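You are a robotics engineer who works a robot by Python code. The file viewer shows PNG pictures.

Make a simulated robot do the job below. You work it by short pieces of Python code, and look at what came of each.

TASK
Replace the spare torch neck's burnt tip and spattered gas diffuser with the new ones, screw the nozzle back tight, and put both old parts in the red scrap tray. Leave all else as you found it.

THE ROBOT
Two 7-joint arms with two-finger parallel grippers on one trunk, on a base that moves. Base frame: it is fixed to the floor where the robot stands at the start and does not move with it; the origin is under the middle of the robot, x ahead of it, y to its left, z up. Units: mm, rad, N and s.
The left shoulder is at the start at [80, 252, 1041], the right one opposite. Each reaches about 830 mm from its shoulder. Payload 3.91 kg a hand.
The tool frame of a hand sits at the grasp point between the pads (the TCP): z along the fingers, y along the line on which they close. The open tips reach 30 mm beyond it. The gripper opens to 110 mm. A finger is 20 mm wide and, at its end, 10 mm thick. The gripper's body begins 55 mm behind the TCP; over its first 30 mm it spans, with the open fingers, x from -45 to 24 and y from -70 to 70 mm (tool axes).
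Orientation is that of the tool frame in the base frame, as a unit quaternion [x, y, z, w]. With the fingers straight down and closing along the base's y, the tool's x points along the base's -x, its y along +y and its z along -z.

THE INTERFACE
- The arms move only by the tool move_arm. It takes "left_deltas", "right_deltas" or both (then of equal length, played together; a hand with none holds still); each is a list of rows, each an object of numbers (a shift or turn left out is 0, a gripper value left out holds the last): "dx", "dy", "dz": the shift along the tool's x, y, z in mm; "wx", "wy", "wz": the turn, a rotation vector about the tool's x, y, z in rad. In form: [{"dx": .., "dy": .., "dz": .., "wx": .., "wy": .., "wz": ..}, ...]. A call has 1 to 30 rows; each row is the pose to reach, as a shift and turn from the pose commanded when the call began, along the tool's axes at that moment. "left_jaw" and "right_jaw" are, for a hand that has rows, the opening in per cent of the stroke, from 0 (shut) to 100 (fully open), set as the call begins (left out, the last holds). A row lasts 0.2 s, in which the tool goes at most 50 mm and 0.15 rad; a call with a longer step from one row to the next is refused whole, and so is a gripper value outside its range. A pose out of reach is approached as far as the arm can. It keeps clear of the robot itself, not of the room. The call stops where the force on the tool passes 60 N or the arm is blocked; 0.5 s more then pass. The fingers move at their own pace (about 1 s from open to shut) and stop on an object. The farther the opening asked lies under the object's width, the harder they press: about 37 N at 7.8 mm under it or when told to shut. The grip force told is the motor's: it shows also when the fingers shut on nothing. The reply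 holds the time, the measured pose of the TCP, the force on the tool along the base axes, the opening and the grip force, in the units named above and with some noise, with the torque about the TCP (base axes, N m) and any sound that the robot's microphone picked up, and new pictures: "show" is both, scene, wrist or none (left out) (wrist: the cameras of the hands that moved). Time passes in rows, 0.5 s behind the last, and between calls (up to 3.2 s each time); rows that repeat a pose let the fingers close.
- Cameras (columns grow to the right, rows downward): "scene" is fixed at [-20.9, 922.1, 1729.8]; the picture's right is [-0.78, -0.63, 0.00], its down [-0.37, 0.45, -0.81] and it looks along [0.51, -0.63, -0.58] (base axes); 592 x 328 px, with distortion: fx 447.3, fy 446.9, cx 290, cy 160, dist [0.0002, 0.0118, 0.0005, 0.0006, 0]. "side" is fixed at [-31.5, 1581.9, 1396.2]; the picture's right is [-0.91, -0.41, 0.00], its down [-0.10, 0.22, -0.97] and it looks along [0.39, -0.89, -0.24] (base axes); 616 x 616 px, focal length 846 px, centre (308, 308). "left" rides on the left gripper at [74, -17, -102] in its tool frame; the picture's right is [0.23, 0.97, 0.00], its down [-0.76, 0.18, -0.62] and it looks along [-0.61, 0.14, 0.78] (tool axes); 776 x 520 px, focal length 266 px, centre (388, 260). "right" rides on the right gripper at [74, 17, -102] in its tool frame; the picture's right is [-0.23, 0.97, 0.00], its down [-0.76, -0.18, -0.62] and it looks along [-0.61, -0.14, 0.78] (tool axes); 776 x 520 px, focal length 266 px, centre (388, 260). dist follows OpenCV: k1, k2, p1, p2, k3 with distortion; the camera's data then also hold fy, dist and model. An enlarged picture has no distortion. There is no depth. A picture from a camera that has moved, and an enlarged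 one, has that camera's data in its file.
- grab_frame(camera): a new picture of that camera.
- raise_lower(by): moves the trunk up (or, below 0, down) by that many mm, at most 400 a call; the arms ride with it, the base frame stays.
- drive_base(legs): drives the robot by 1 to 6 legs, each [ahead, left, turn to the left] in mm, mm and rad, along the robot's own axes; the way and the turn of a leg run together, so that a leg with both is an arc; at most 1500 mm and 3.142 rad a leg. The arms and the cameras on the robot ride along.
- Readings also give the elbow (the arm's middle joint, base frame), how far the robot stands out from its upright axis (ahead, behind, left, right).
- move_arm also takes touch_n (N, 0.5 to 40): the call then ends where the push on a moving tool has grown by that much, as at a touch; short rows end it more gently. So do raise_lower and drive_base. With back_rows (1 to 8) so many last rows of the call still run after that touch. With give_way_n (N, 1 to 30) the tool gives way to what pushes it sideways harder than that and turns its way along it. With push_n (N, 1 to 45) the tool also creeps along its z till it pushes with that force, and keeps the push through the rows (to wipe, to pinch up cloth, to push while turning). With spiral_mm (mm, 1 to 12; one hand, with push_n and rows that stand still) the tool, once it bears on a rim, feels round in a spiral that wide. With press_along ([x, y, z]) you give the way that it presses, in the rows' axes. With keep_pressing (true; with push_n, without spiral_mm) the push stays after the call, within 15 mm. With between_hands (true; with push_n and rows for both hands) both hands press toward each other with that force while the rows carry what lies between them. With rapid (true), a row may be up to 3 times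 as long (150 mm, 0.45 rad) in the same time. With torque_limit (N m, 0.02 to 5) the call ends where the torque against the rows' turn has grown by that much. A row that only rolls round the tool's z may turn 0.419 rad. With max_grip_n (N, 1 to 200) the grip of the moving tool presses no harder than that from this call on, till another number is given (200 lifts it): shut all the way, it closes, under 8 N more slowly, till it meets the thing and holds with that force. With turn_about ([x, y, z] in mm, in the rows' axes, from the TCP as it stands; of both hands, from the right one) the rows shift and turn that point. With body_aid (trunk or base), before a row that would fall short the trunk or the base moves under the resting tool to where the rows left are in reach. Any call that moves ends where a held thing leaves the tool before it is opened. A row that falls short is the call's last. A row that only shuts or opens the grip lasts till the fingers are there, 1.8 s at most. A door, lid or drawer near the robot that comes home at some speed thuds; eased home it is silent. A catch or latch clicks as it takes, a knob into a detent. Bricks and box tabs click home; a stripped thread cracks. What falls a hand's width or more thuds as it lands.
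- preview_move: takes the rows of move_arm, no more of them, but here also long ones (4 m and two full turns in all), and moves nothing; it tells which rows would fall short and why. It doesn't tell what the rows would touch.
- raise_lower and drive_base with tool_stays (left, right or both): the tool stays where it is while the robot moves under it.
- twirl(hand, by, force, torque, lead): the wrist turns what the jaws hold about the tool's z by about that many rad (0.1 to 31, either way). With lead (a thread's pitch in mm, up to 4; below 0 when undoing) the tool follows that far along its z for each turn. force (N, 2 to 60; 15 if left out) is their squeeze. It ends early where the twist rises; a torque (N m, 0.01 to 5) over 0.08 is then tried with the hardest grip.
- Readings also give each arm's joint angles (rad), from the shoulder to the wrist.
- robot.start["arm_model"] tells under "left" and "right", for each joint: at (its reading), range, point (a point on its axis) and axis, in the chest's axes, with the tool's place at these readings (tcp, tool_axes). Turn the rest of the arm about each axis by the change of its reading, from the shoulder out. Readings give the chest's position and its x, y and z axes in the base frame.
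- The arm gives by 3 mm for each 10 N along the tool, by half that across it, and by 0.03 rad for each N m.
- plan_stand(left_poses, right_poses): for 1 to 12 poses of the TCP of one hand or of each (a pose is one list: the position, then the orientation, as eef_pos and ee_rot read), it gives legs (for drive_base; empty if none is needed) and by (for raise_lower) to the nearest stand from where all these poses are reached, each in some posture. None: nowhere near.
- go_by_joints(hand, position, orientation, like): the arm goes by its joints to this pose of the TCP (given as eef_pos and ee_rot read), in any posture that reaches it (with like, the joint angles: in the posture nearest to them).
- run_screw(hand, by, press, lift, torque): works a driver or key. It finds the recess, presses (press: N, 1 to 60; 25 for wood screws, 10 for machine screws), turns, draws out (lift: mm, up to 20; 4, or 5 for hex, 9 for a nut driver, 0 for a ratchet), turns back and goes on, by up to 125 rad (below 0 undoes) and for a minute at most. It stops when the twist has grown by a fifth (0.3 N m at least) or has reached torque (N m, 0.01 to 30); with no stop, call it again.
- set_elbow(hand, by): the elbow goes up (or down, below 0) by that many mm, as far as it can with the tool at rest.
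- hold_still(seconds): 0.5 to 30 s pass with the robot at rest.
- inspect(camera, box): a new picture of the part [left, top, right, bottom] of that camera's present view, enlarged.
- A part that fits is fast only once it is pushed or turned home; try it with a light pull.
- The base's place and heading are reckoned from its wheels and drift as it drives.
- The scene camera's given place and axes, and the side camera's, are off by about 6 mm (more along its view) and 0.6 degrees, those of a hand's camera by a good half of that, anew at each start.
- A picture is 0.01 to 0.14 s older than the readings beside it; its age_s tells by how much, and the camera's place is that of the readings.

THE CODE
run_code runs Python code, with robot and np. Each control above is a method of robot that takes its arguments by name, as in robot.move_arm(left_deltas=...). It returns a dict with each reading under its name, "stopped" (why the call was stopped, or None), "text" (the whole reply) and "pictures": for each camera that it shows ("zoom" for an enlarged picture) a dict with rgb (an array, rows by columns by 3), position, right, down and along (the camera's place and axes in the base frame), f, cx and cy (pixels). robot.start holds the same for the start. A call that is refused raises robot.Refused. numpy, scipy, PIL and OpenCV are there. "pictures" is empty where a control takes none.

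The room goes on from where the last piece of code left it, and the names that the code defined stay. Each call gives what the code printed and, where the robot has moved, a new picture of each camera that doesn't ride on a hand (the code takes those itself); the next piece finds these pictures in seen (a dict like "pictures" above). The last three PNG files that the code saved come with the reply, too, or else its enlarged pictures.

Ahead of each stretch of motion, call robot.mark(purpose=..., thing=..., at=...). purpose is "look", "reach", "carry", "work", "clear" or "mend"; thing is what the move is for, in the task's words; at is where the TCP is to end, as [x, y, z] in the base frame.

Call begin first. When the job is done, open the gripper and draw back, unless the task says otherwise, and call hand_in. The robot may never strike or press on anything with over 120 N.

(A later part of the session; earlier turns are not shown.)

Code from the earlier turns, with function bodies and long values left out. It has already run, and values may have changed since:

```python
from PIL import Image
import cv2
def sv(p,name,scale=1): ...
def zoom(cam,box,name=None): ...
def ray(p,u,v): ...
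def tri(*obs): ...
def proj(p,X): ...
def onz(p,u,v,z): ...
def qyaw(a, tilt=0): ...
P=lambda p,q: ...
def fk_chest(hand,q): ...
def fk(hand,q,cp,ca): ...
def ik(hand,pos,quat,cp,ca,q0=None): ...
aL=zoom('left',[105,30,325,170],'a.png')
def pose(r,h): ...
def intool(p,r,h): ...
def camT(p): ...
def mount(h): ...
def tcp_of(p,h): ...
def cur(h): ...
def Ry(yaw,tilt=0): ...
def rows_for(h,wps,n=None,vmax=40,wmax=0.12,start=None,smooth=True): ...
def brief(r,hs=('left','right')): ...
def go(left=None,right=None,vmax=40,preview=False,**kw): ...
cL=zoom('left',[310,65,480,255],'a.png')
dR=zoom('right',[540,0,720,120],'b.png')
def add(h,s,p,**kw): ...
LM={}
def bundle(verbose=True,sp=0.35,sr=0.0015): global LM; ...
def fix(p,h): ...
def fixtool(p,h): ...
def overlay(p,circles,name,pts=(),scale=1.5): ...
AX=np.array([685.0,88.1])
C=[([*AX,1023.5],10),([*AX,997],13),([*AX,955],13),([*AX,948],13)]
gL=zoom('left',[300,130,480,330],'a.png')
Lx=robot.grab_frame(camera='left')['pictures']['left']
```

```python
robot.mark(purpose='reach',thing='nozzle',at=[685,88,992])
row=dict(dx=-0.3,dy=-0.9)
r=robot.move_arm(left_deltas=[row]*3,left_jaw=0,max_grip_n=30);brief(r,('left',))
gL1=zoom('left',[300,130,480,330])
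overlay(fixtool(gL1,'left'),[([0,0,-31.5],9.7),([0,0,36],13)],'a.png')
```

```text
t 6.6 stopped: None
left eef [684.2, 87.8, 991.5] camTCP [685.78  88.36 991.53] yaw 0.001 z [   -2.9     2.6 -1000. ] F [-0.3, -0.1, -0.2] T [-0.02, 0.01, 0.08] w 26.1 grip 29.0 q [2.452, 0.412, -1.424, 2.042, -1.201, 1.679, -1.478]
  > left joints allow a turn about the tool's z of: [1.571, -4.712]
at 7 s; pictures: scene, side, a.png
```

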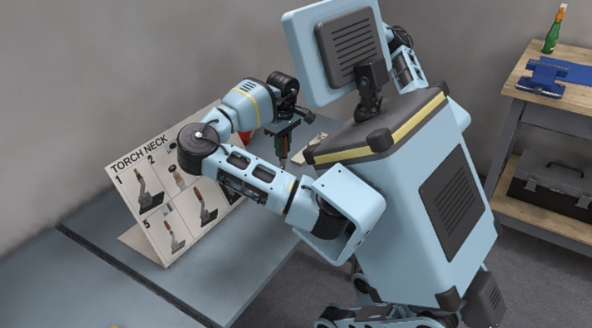

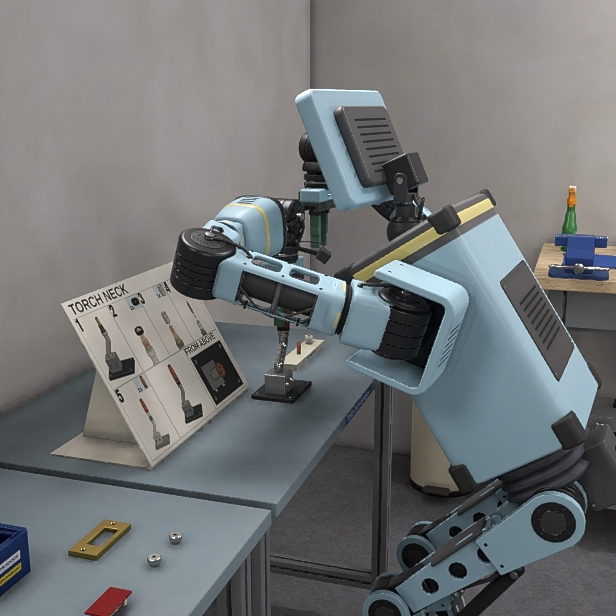

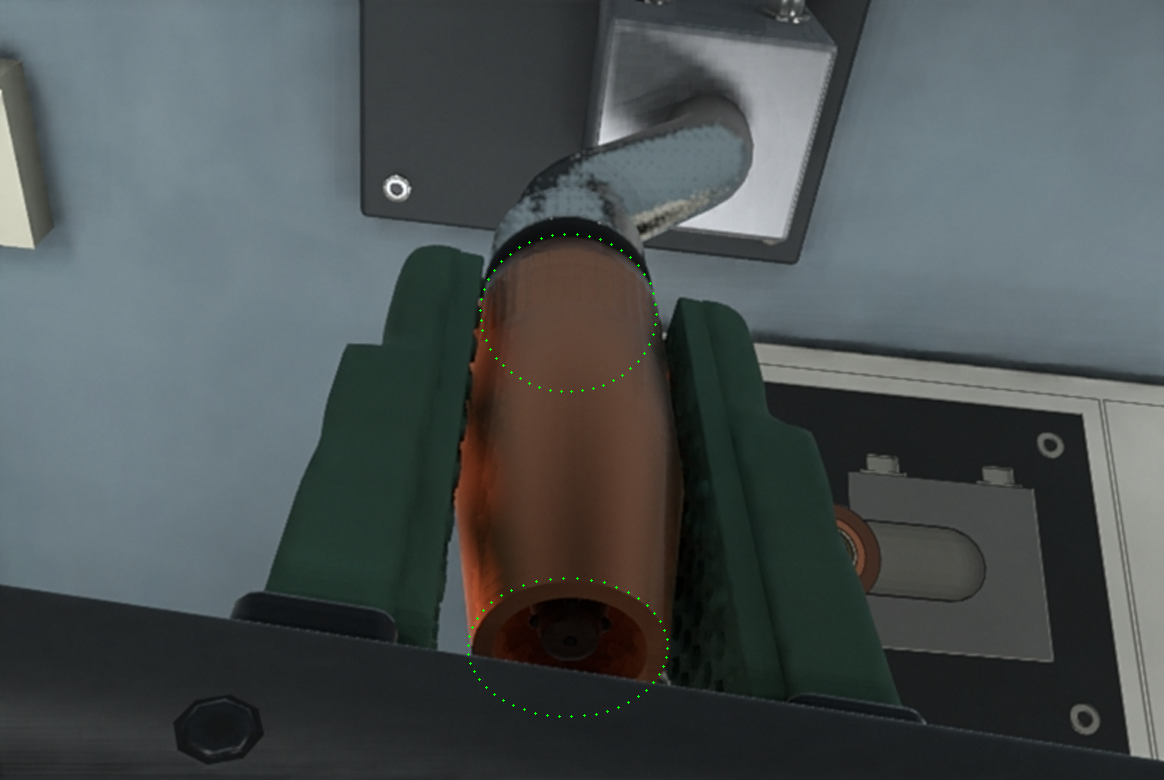

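```python
robot.mark(purpose='work',thing='nozzle',at=[685,88,996])
r=robot.twirl(hand='left',by=-12.6,force=30,torque=1.5,lead=-2.0);brief(r,('left',))
gL2=zoom('left',[300,130,480,330])
overlay(fix(gL2,'left'),[([*AX,1023.5],9.7),([*AX,956],13)],'a.png')
z=zoom('side',[245,280,325,360],'c.png')
```

```text
t 52.6 stopped: None
left eef [683.6, 87.5, 996.0] camTCP [685.06  89.03 995.27] yaw -3.107 z [ -12.4   -2.4 -999.9] F [-1.6, 0.4, 0.2] T [0.03, 0.04, -0.01] w 41.0 grip 0.0 q [2.403, 0.405, -1.361, 2.033, -1.213, 1.733, 1.709]
  > fingers rolled: -12.601
  > strokes: 5
at 53 s; pictures: scene, side, a.png, c.png
```

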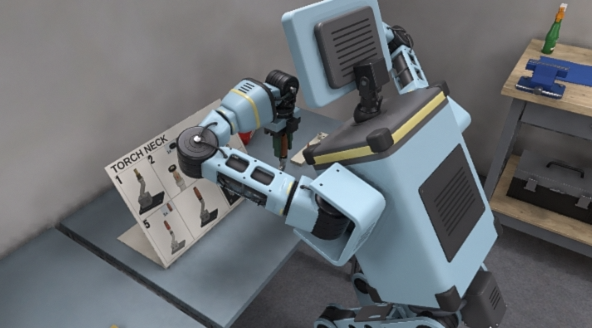

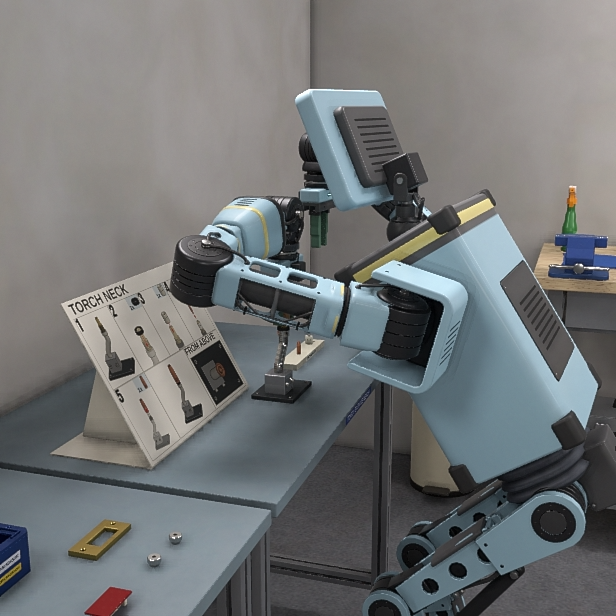

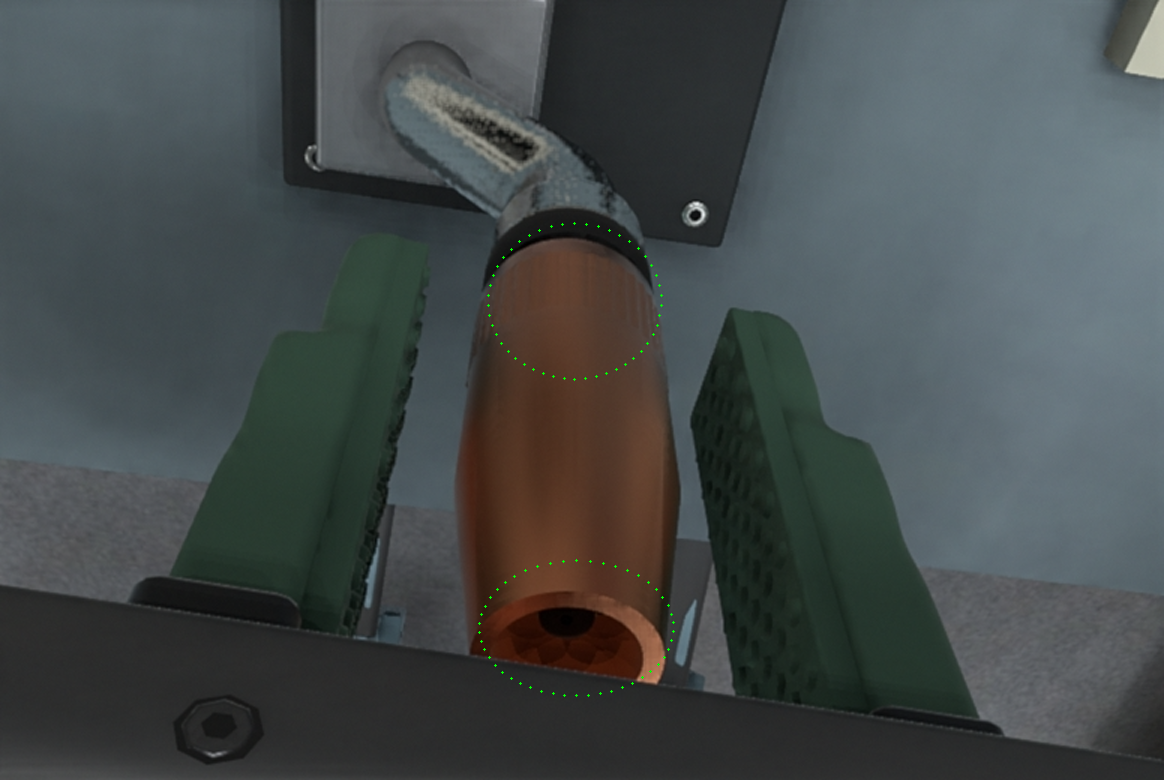

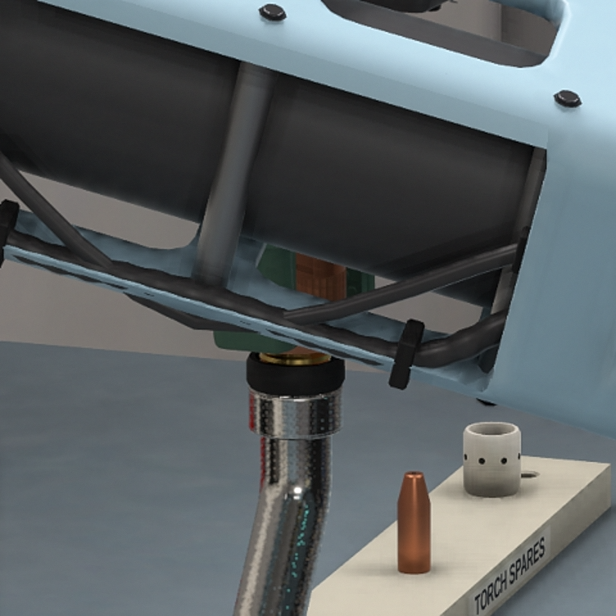

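```python
Lx=robot.grab_frame(camera='left')['pictures']['left']; sv(Lx,'a.png',1.5)
hL=zoom('left',[280,50,560,200],'b.png')
for n in LM: print(n,proj(fix(hL,'left'),LM[n]))
```

```text
bFL [766.88 177.25]
bFR [1345.03  292.77]
bNL [694.69 325.04]
bNR [1221.9   417.96]
hole [1230.76  350.37]
ndif [1248.    348.11]
ntip [1017.41  324.74]
otip [300.68 712.55]
pL [-289.33 -149.78]
pR [198.59 -42.44]
rim [300.6 723.4]
sFL [122.19 159.37]
sFR [440.12 218.41]
sNL [120.46 385.03]
sNR [388.64 425.84]
at 53 s; pictures: a.png, b.png
```

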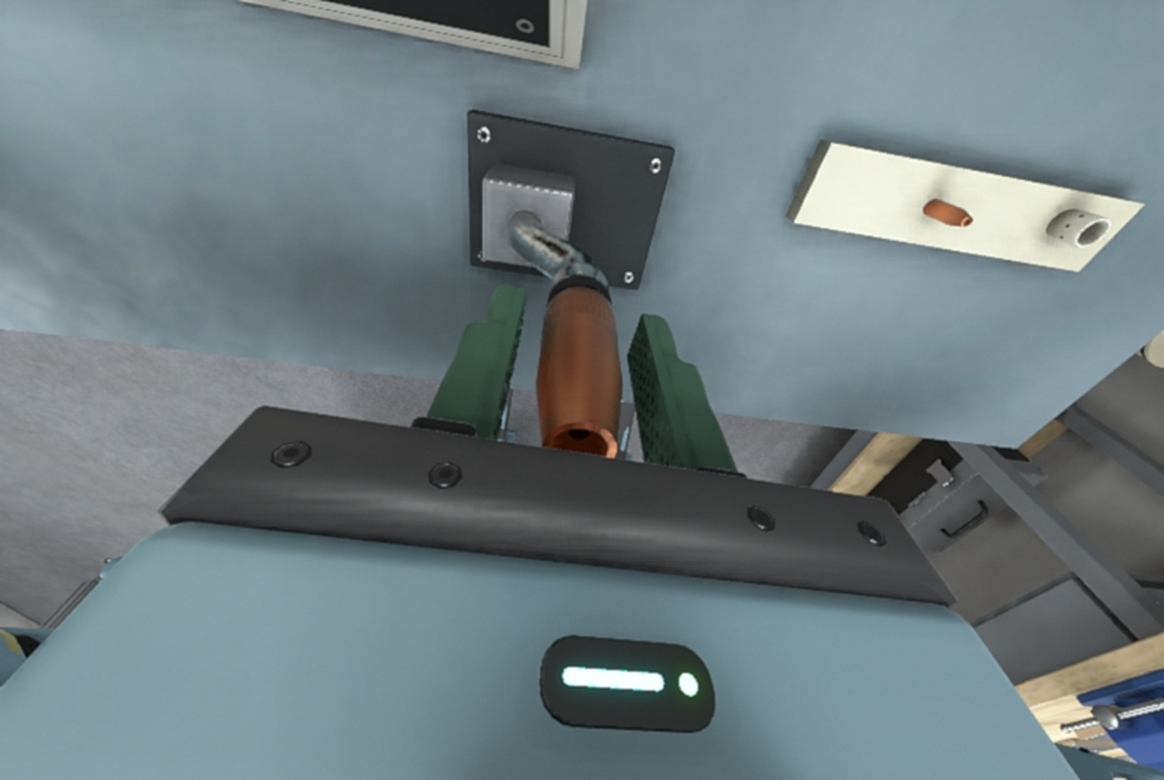

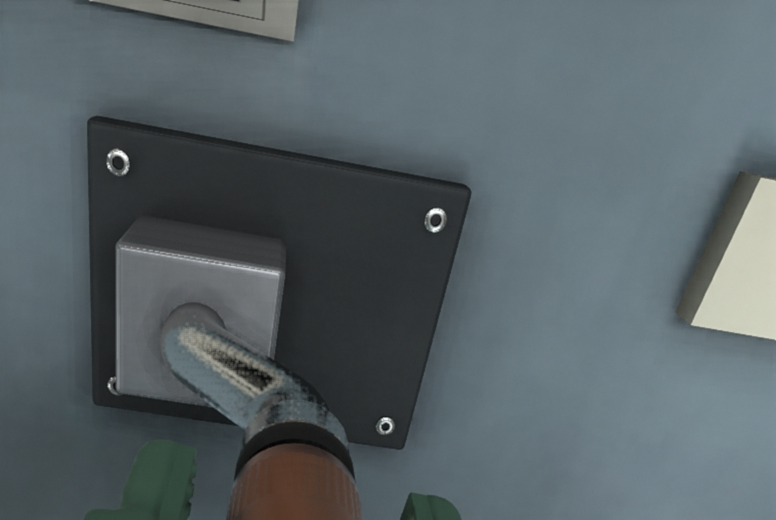

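```python
iL=zoom('left',[590,85,776,200],'a.png')
add('left',1,hL,sFL=(118,162),sFR=(435,220),sNR=(385.5,426),bFL=(761,178),bNL=(691,325))
add('left',1,gL1,sFR=(396.5/1.5,187.5/1.5),pL=(1049.5/1.5,444.5/1.5))
for n in ('ntip','ndif','bFR','bNR'): print(n,proj(fix(iL,'left'),LM[n]))
```

```text
ntip [238.25 284.49]
ndif [585.39 319.67]
bFR [731.46 236.35]
bNR [546.09 424.82]
at 53 s; pictures: a.png
```

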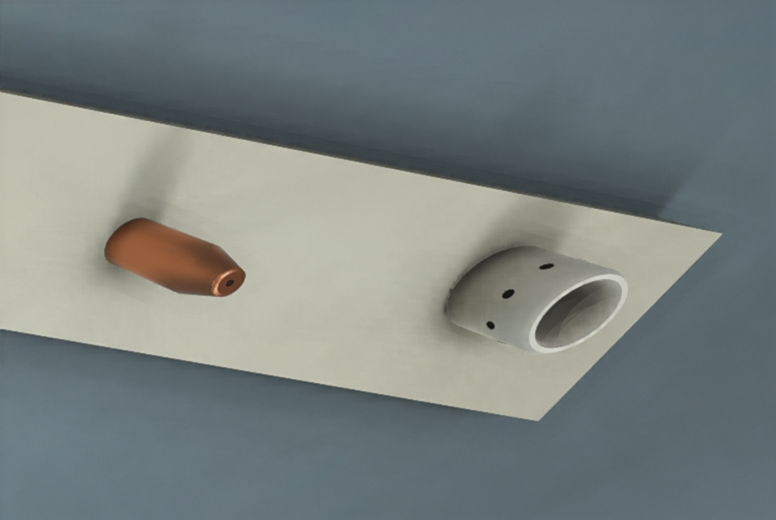

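```python
add('left',1,iL,ntip=(230,283),ndif=(578,314),bFR=(722,234),bNR=(539,421))
add('left',1,gL1,otip=(569.5/1.5,640.5/1.5))
add('left',1,gL2,otip=(567/1.5,620/1.5))
bundle(sp=0.45,sr=0.002)
overlay(fixtool(gL2,'left'),[([0,0,-31.5],9.7),([0,0,36],13)],'a.png')
```

```text
cost 45.6186960019783 n 123
left [0.15 1.28 1.39] [-2.72  1.76  4.68]
right [ 4.89 -1.92  1.21] [ 5.22 -0.9  -6.67]
drift [3.46 1.94] -1.8280673240380758 finger [-0.11 -0.19]
bFL [760.53 -39.78 833.09] [0.48 0.43 0.87]
bFR [ 781.82 -248.89  832.99] [0.66 0.77 1.04]
bNL [716.66 -44.12 832.97] [0.44 0.41 0.86]
bNR [ 738.04 -253.38  833.2 ] [0.62 0.77 1.05]
hole [ 757.68 -231.43  832.9 ] [0.74 0.77 1.44]
ndif [ 759.98 -209.77  853.11] [0.58 0.65 0.94]
ntip [ 746.74 -121.86  862.84] [0.49 0.47 0.82]
otip [ 685.1   88.5 1022.1] [0.28 0.25 0.44]
pL [753.22 250.12 843.81] [0.77 1.15 1.7 ]
pR [764.56 135.65 844.4 ] [0.48 0.42 0.91]
rim [ 684.66   88.39 1023.76] [0.29 0.26 0.46]
sFL [713.96 151.8  830.05] [0.43 0.41 0.91]
sFR [724.01  52.15 830.16] [0.42 0.37 0.86]
sNL [643.87 144.69 830.52] [0.42 0.41 0.94]
sNR [654.19  44.98 830.36] [0.4  0.37 0.83]
left [ 296.9  205.1 1216. ] [ 0.   -0.06  0.01] [-0.43  0.04 -0.45]
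left [ 601.9  240.3 1216.1] [-0.25  0.   -0.06] [-1.02  0.04  0.95]
left [ 611.4   68.8 1174.2] [ 0.45  0.29 -0.13] [ 2.72 -0.33  0.2 ]
left [ 611.8   71.2 1093.9] [-0.25 -0.   -0.01] [0.82 0.44 0.6 ]
left [ 760.   108.6 1096.5] [ 0.24 -0.49  0.09] [-1.14 -0.63 -1.67]
right [ 339.7 -109.5 1264.4] [0.01 0.07 0.08] [ 0.64 -0.71  0.29]
right [ 638.8 -147.7 1213.5] [ 0.05 -0.07 -0.62] [-0.66  0.93  0.07]
right [ 647.   -75.4 1263.6] [-0.25  0.27  0.64] [-0.13  0.64  1.07]
big []
fing [-0.06  0.11 -0.02  1.01  0.56 -0.09 -0.77  0.1  -0.34 -0.23 -0.16 -0.24  0.02 -0.51 -0.16 -0.31  0.04 -0.45 -0.3   0.52 -0.27 -0.56  0.09  0.32
 -0.18  0.37  0.67  0.12]
at 53 s; pictures: a.png
```

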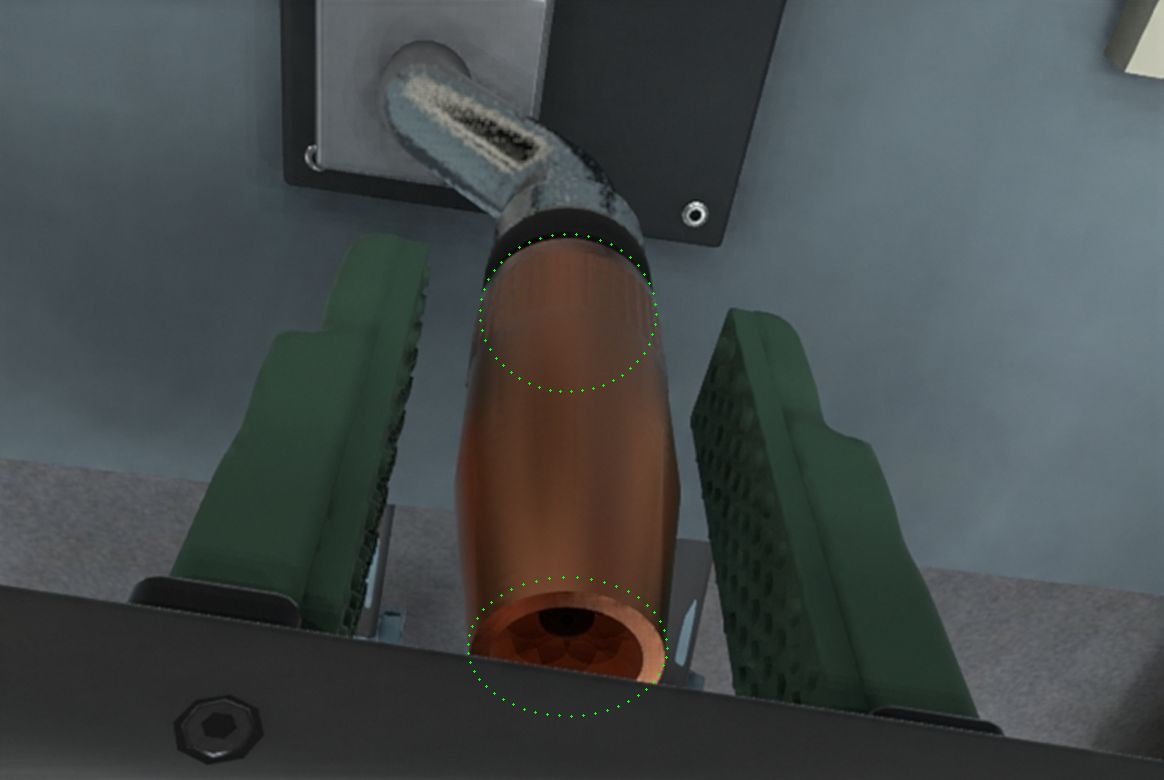

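```python
def rimz(p,vh,vr):
    q=fix(p,'left');off=vh/1.5-proj(q,LM['otip'])[1]
    zs=np.arange(1020,1032,0.05)
    vs=[min(proj(q,[LM['otip'][0]+9.6*np.cos(a),LM['otip'][1]+9.6*np.sin(a),z])[1] for a in np.linspace(0,6.28,90))+off for z in zs]
    return zs[np.argmin(abs(np.array(vs)-vr/1.5))]
print(rimz(gL1,640.5,580),rimz(gL2,620,591))
```

```text
1023.8499999999965 1027.799999999993
at 53 s; pictures: none, as the robot has not moved
```

```python
robot.mark(purpose='work',thing='nozzle',at=[685,88,1004])
r=robot.twirl(hand='left',by=-31,force=25,lead=-2.0);brief(r,('left',));rN=r
gL3=zoom('left',[300,130,480,330])
overlay(fixtool(gL3,'left'),[([0,0,-31.5],9.7),([0,0,36],13)],'a.png')
z=zoom('side',[245,280,325,360],'c.png')
```

```text
t 109.2 stopped: it turns too hard, or the strokes slip, at about 0.65 N m
left eef [684.2, 86.6, 1000.5] camTCP [685.07  87.79 998.57] yaw 1.371 z [    0.2     2.2 -1000. ] F [-0.4, 0.2, -0.3] T [-0.01, 0.0, 0.01] w 41.0 grip 0.0 q [2.173, 0.319, -1.107, 2.033, -1.332, 1.981, -0.01]
  > fingers rolled: -8.29
  > strokes: 6
  > stopped: it turns too hard, or the strokes slip, at about 0.65 N m
at 109 s; pictures: scene, side, a.png, c.png
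```

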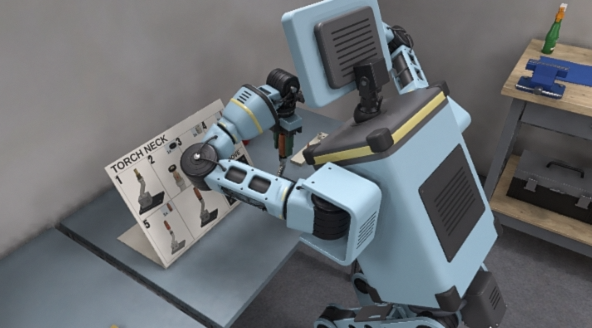

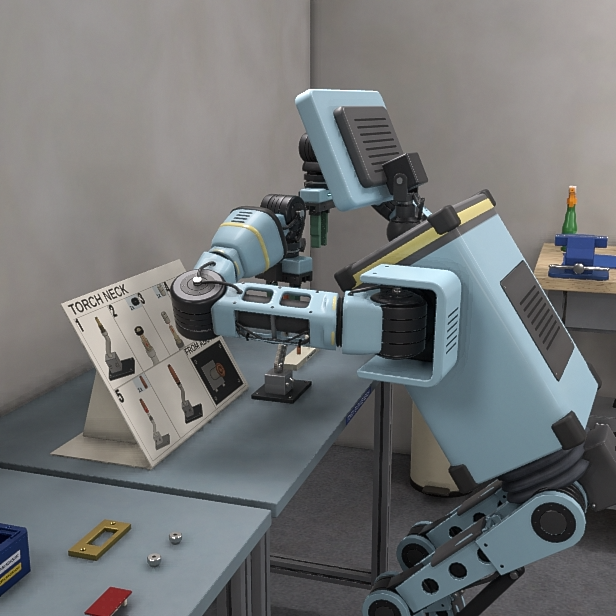

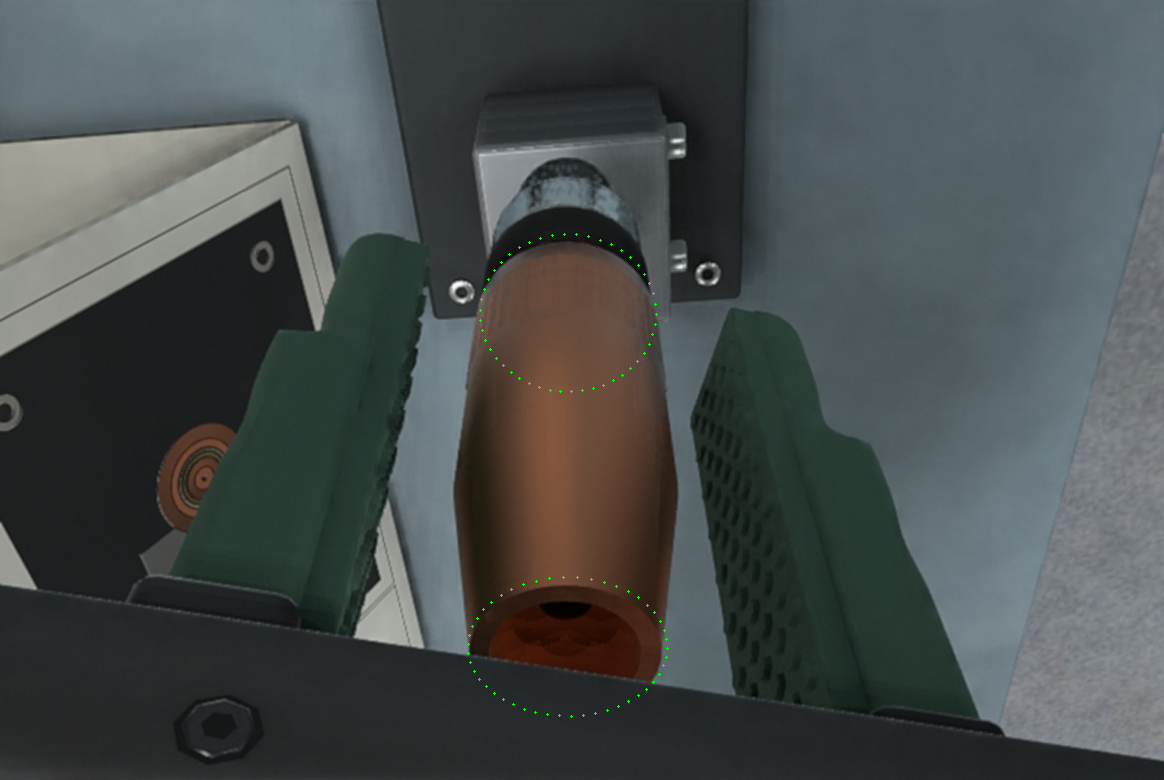

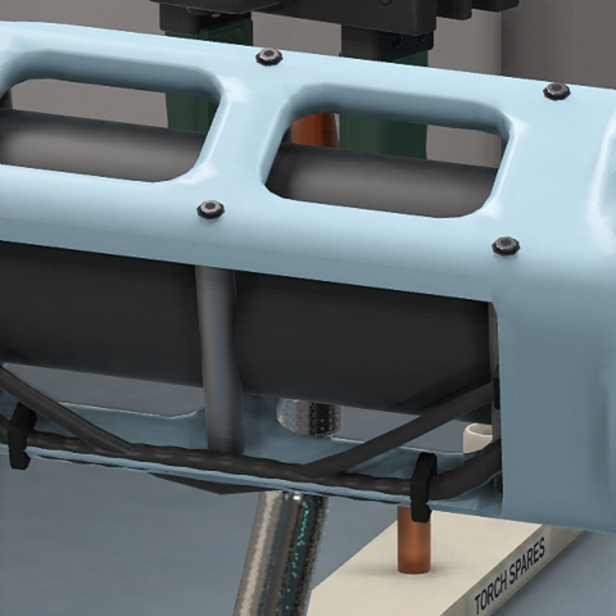

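```python
print(rN['text'])
jR=zoom('right',[650,0,776,85],'a.png')
z=zoom('scene',[255,115,315,175],'b.png')
Lx=robot.grab_frame(camera='left')['pictures']['left']; sv(Lx,'c.png',1.5)
```

```text
clock: 109.2
left_eef_pos: [684.2, 86.6, 1000.5]
left_ee_rot: [-0.633, 0.774, 0.001, 0.001]
left_contact_force: [-0.4, 0.2, -0.3]
left_mean force: [-0.1, -0.4, 0.02]
left_torque: [-0.01, 0.0, 0.01]
left_gripper_width: 41.0
left_finger_force: 0.0
left_joint angles: [2.173, 0.319, -1.107, 2.033, -1.332, 1.981, -0.01]
left_elbow: [706.3, 365.8, 1061.3]
right_eef_pos: [713.0, -165.4, 1110.9]
right_ee_rot: [-0.003, 1.0, 0.0, 0.0]
right_contact_force: [-0.6, 0.1, 0.4]
right_mean force: [0.23, -0.16, -0.21]
right_torque: [-0.01, -0.01, 0.0]
right_gripper_width: 27.2
right_finger_force: 0.1
right_joint angles: [2.602, 0.754, -1.285, 1.908, -1.025, 1.988, -1.82]
right_elbow: [623.0, -426.6, 1163.6]
trunk travel left (down, up): [-303.0, 212.0]
robot x, y, heading: [311.6, 35.9, 0.015]
stands out: [467.0, 315.0, 399.0, 531.0]
chest position: [369.4, 32.0, 1052.2]
chest axes: [[0.8341, 0.0056, -0.5515], [-0.0067, 1.0, 0.0], [0.5515, 0.0037, 0.8341]]
fingers rolled: -8.29
strokes: 6
stopped: it turns too hard, or the strokes slip, at about 0.65 N m
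at 109 s; pictures: a.png, b.png, c.png
```

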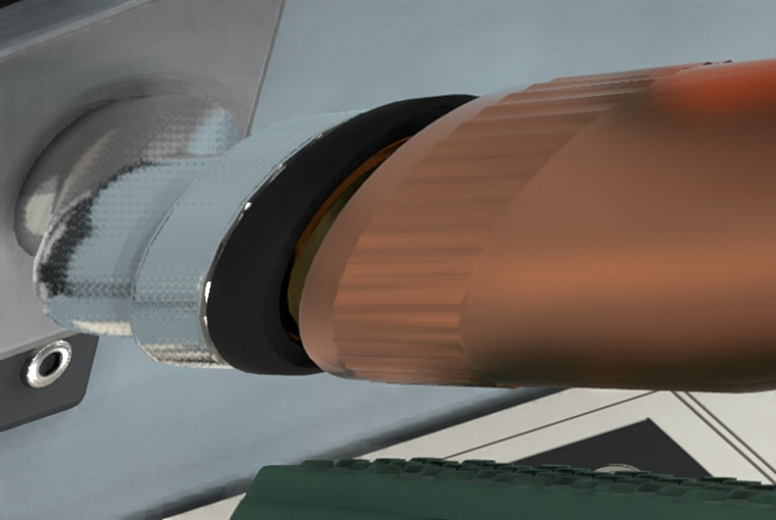

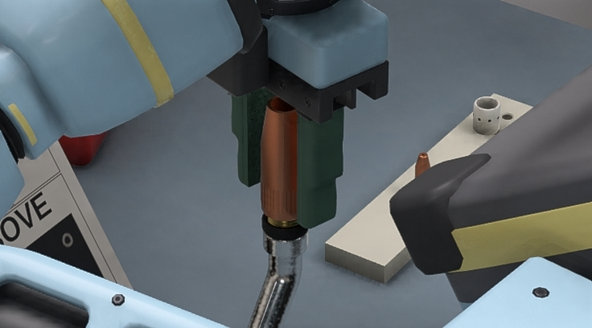

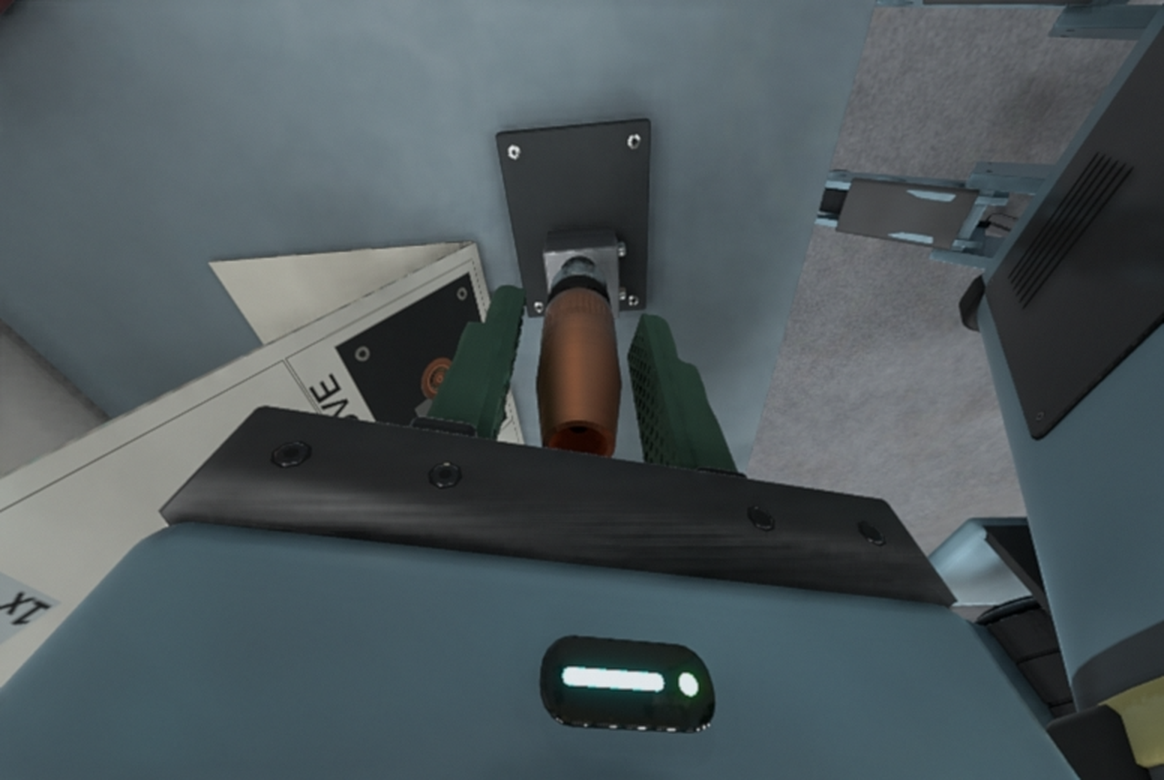

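```python
kL=zoom('left',[300,60,480,230],'b.png')
AX=LM['otip'][:2].copy();AX=np.array([684.9,88.45])
overlay(fix(jR,'right'),[([*AX,957.5],13),([*AX,950.5],13),([*AX,957.5+6.6],13)],'a.png')
overlay(fix(dR,'right'),[([*AX,957.5],13),([*AX,950.5],13)],'c.png')
```

```text
at 109 s; pictures: b.png, a.png, c.png
```

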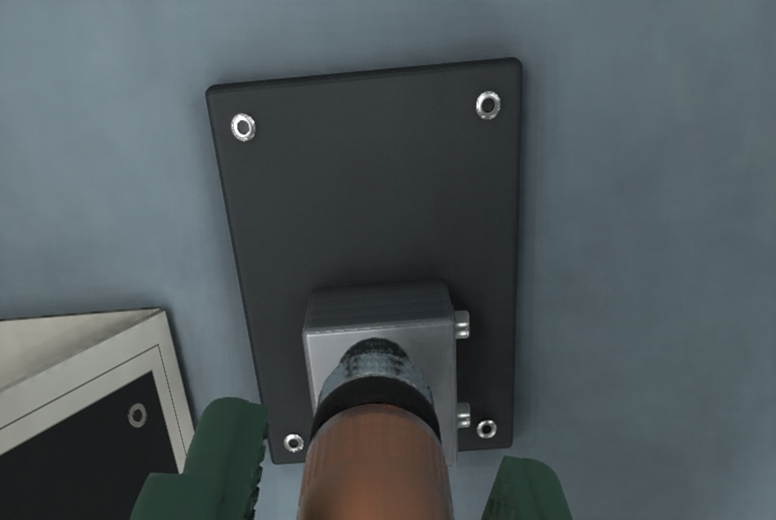

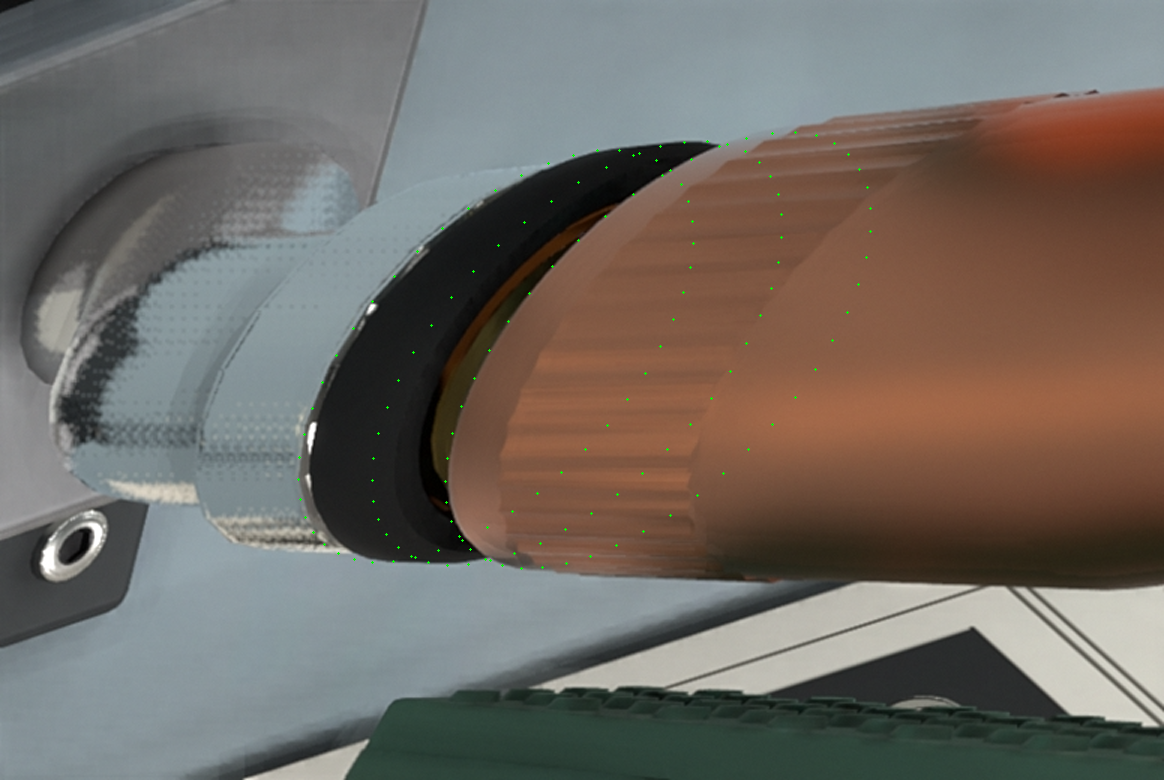

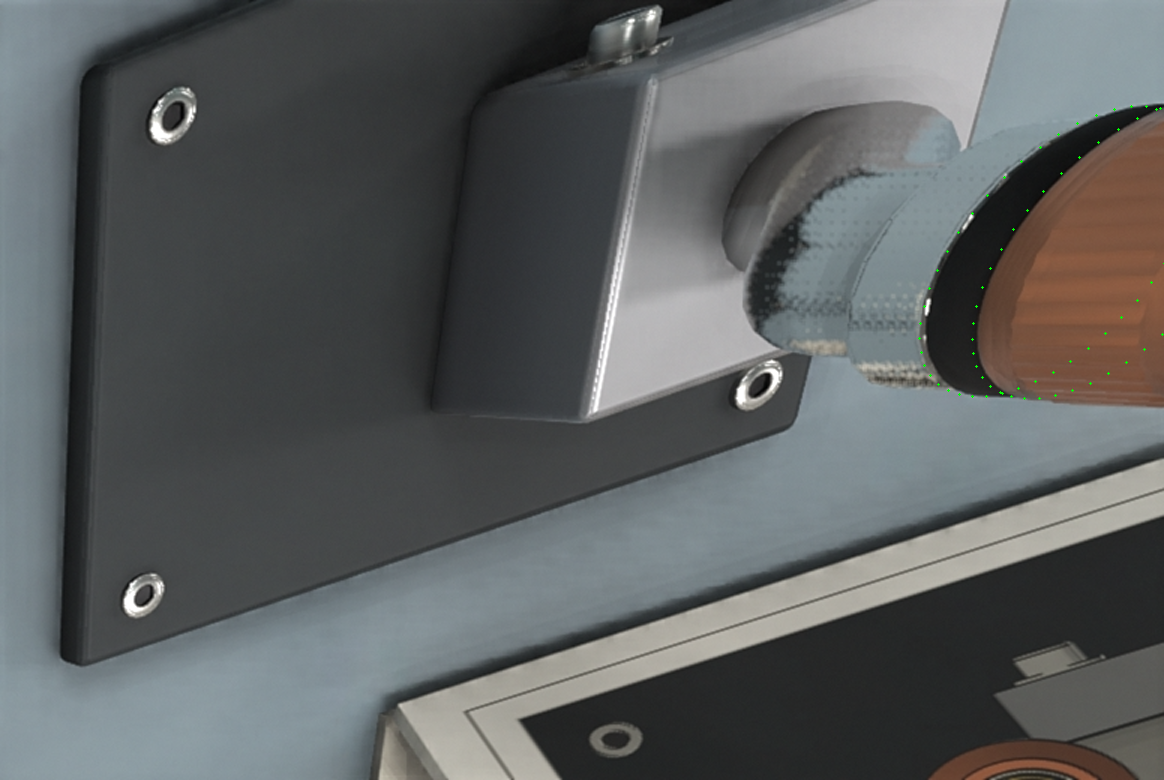

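```python
robot.mark(purpose='mend',thing='nozzle',at=[685,88,999])
r=robot.set_elbow(hand='left',by=100);brief(r,('left',));print(r['left_elbow'])
r=robot.move_arm(left_deltas=[{}],left_jaw=0,max_grip_n=200);brief(r,('left',))
robot.mark(purpose='work',thing='nozzle',at=[685,88,999])
rows=[dict(wz=-0.15*i,dz=-0.15*i/np.pi) for i in range(1,7)]
r=robot.move_arm(left_deltas=rows,torque_limit=0.6);brief(r,('left',))
jR2=zoom('right',[650,0,776,85],'a.png')
```

```text
t 110.5 stopped: None
left eef [684.5, 86.7, 1000.3] camTCP [685.39  87.81 998.39] yaw 1.372 z [   -0.5     2.5 -1000. ] F [-0.6, -0.6, 0.0] T [0.03, -0.02, 0.0] w 41.0 grip 0.1 q [2.498, 0.412, -1.452, 2.035, -1.173, 1.655, -0.12]
[677.6, 392.7, 1151.7]
t 111.1 stopped: None
left eef [684.2, 86.7, 1000.4] camTCP [685.13  87.87 998.56] yaw 1.371 z [   -0.2     2.1 -1000. ] F [-0.8, -0.4, -0.2] T [0.03, 0.01, 0.02] w 26.1 grip 36.9 q [2.496, 0.414, -1.45, 2.035, -1.175, 1.655, -0.12]
  > left joints allow a turn about the tool's z of: [2.967, -3.316]
t 112.4 stopped: stopped in row 4 (left hand): the torque grew by the amount asked; the commanded pose is now the measured one
left eef [684.5, 86.5, 1000.4] camTCP [685.76  87.65 998.18] yaw 1.740 z [    0.2     1.3 -1000. ] F [-0.9, -0.1, 0.1] T [-0.01, 0.01, 0.0] w 25.9 grip 37.3 q [2.536, 0.415, -1.494, 2.033, -1.154, 1.618, 0.23]
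  > left joints allow a turn about the tool's z of: [3.316, -2.967]
  > stopped in row 4 (left hand): the torque grew by the amount asked; the commanded pose is now the measured one
at 112 s; pictures: scene, side, a.png
```

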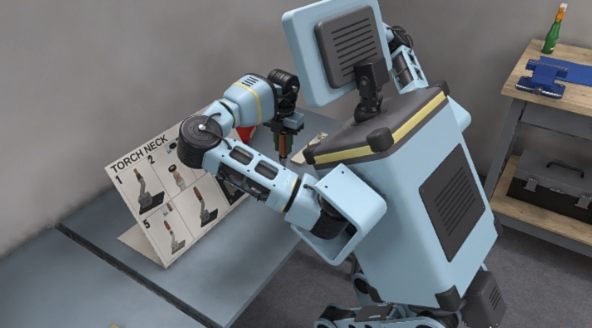

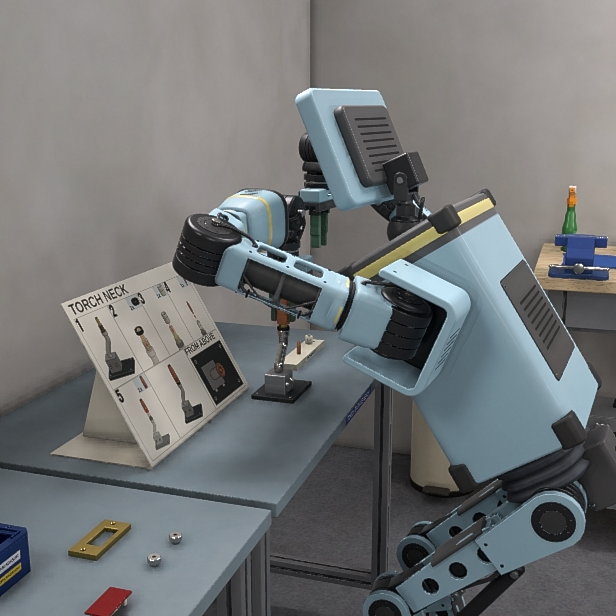

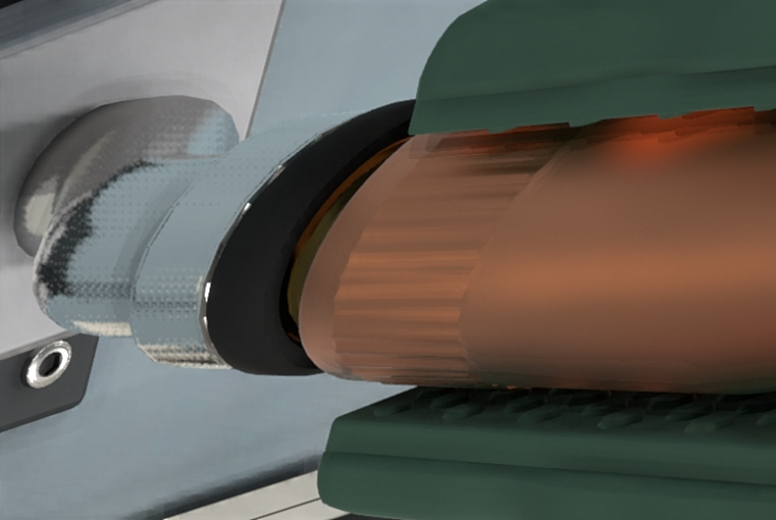

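```python
robot.mark(purpose='work',thing='nozzle',at=[685,88,1005])
r=robot.move_arm(left_deltas=[dict(dz=-1.0*i) for i in range(1,7)],touch_n=10);brief(r,('left',))
jR3=zoom('right',[650,0,776,85],'a.png')
z=zoom('side',[255,290,315,350],'c.png')
```

```text
t 114.0 stopped: stopped in row 5 (left hand): the force on the tool changed by as much as was asked; the commanded pose now lies on the row's line, as far along as the tool got
left eef [684.5, 86.5, 1000.4] camTCP [685.69  87.68 998.17] yaw 1.738 z [    0.4     1.2 -1000. ] F [0.6, -0.5, 0.3] T [0.02, -0.01, 0.0] w 25.9 grip 37.2 q [2.534, 0.415, -1.492, 2.033, -1.154, 1.62, 0.23]
  > left joints allow a turn about the tool's z of: [3.316, -2.967]
  > stopped in row 5 (left hand): the force on the tool changed by as much as was asked; the commanded pose now lies on the row's line, as far along as the tool got
at 114 s; pictures: scene, side, a.png, c.png
```

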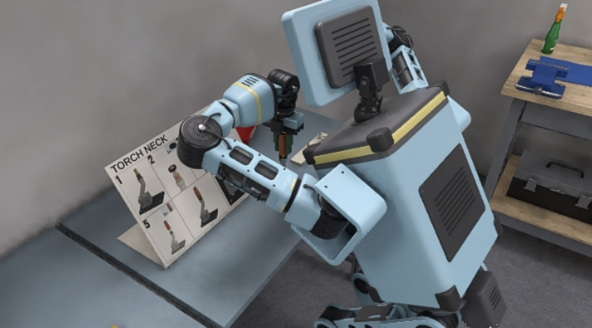

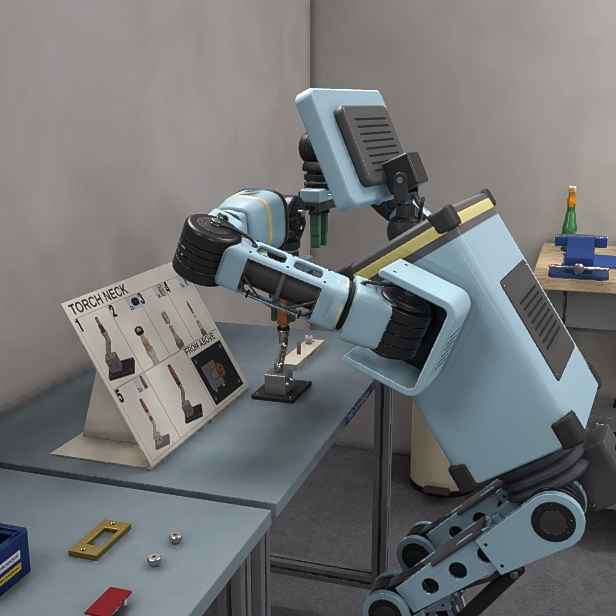

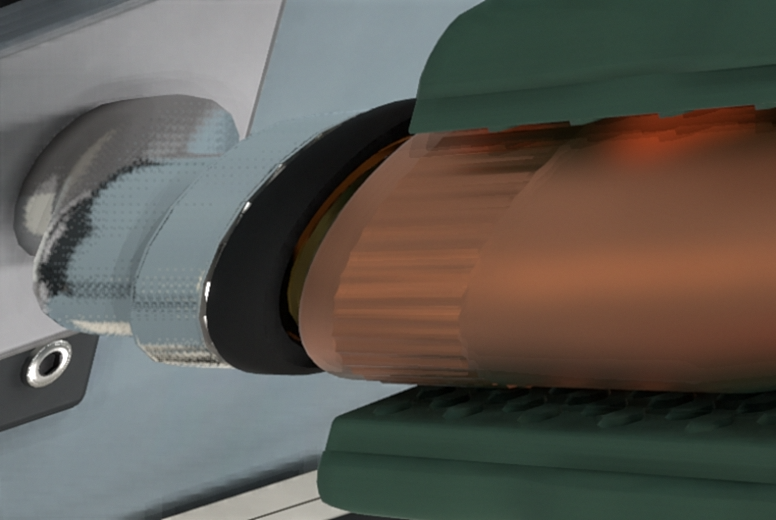

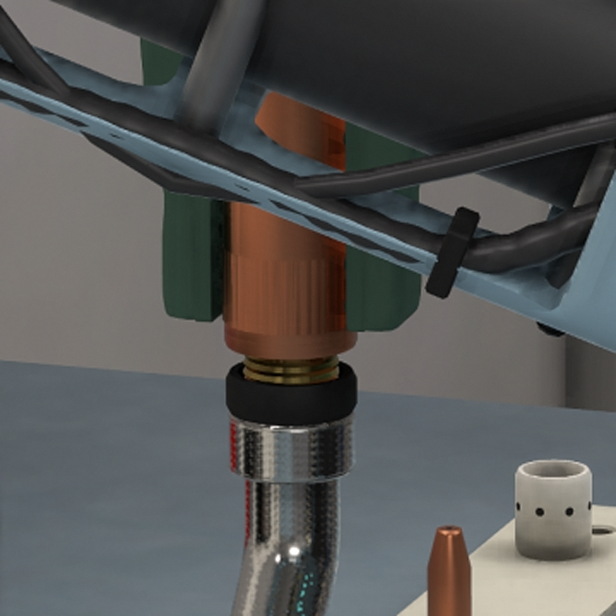

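```python
gL4=zoom('left',[300,130,480,330])
def crop(p,b,s=4,g=1.0):
    a=np.asarray(p['rgb']).astype(float)[b[1]:b[3],b[0]:b[2]]
    a=255*(a/255)**g
    return cv2.resize(a.astype(np.uint8),None,fx=s,fy=s,interpolation=cv2.INTER_CUBIC)
b=[295,370,465,470]
Image.fromarray(np.vstack([np.hstack([crop(gL1,b,3,0.55),crop(gL2,b,3,0.55)]),np.hstack([crop(gL3,b,3,0.55),crop(gL4,b,3,0.55)])])).save('a.png')
b=[290,130,560,390]
Image.fromarray(np.hstack([crop(jR,b,2),crop(jR2,b,2)])).save('b.png')
import matplotlib; matplotlib.use('Agg'); import matplotlib.pyplot as plt
plt.figure(figsize=(11,4))
for p in (jR,jR2,jR3): plt.plot(np.asarray(p['rgb']).astype(float)[200:385,395:440,0].mean(1))
plt.savefig('c.png');plt.close()
```

```text
Traceback (most recent call last):
  File "code31", line 11, in <module>
    import matplotlib; matplotlib.use('Agg'); import matplotlib.pyplot as plt
    ^^^^^^^^^^^^^^^^^
ModuleNotFoundError: No module named 'matplotlib'
at 114 s; pictures: a.png, b.png
```

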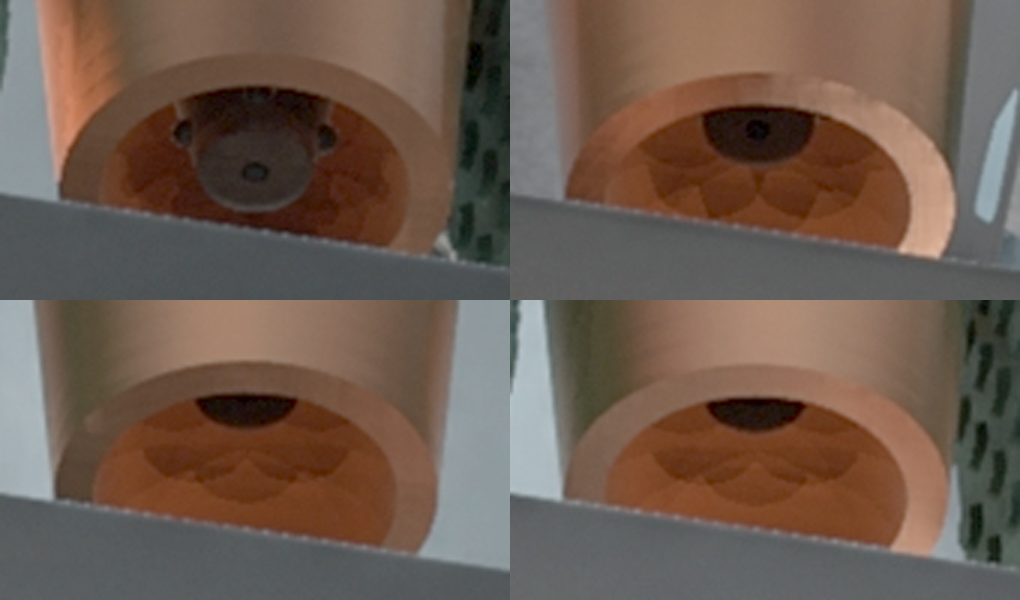

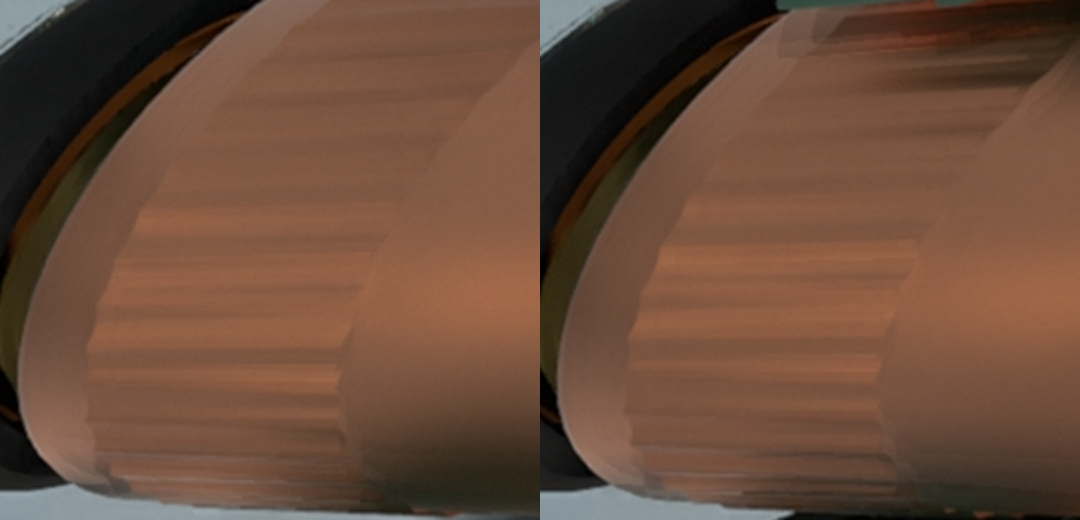

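```python
robot.mark(purpose='mend',thing='nozzle',at=[685,88,998])
rows=[dict(wz=0.1*i,dz=0.1*i/np.pi) for i in range(1,9)]
r=robot.move_arm(left_deltas=rows,torque_limit=0.4);brief(r,('left',))
jR4=zoom('right',[650,0,776,85],'a.png')
z=zoom('side',[255,290,315,350],'c.png')
```

```text
t 115.9 stopped: None
left eef [683.7, 86.7, 1000.1] camTCP [685.78  87.93 998.08] yaw 0.936 z [   -1.7     0.5 -1000. ] F [-2.2, -1.8, -0.1] T [0.02, 0.02, 0.05] w 25.9 grip 36.7 q [2.436, 0.407, -1.393, 2.037, -1.204, 1.705, -0.534]
  > left joints allow a turn about the tool's z of: [2.443, -3.665]
at 116 s; pictures: scene, side, a.png, c.png
```

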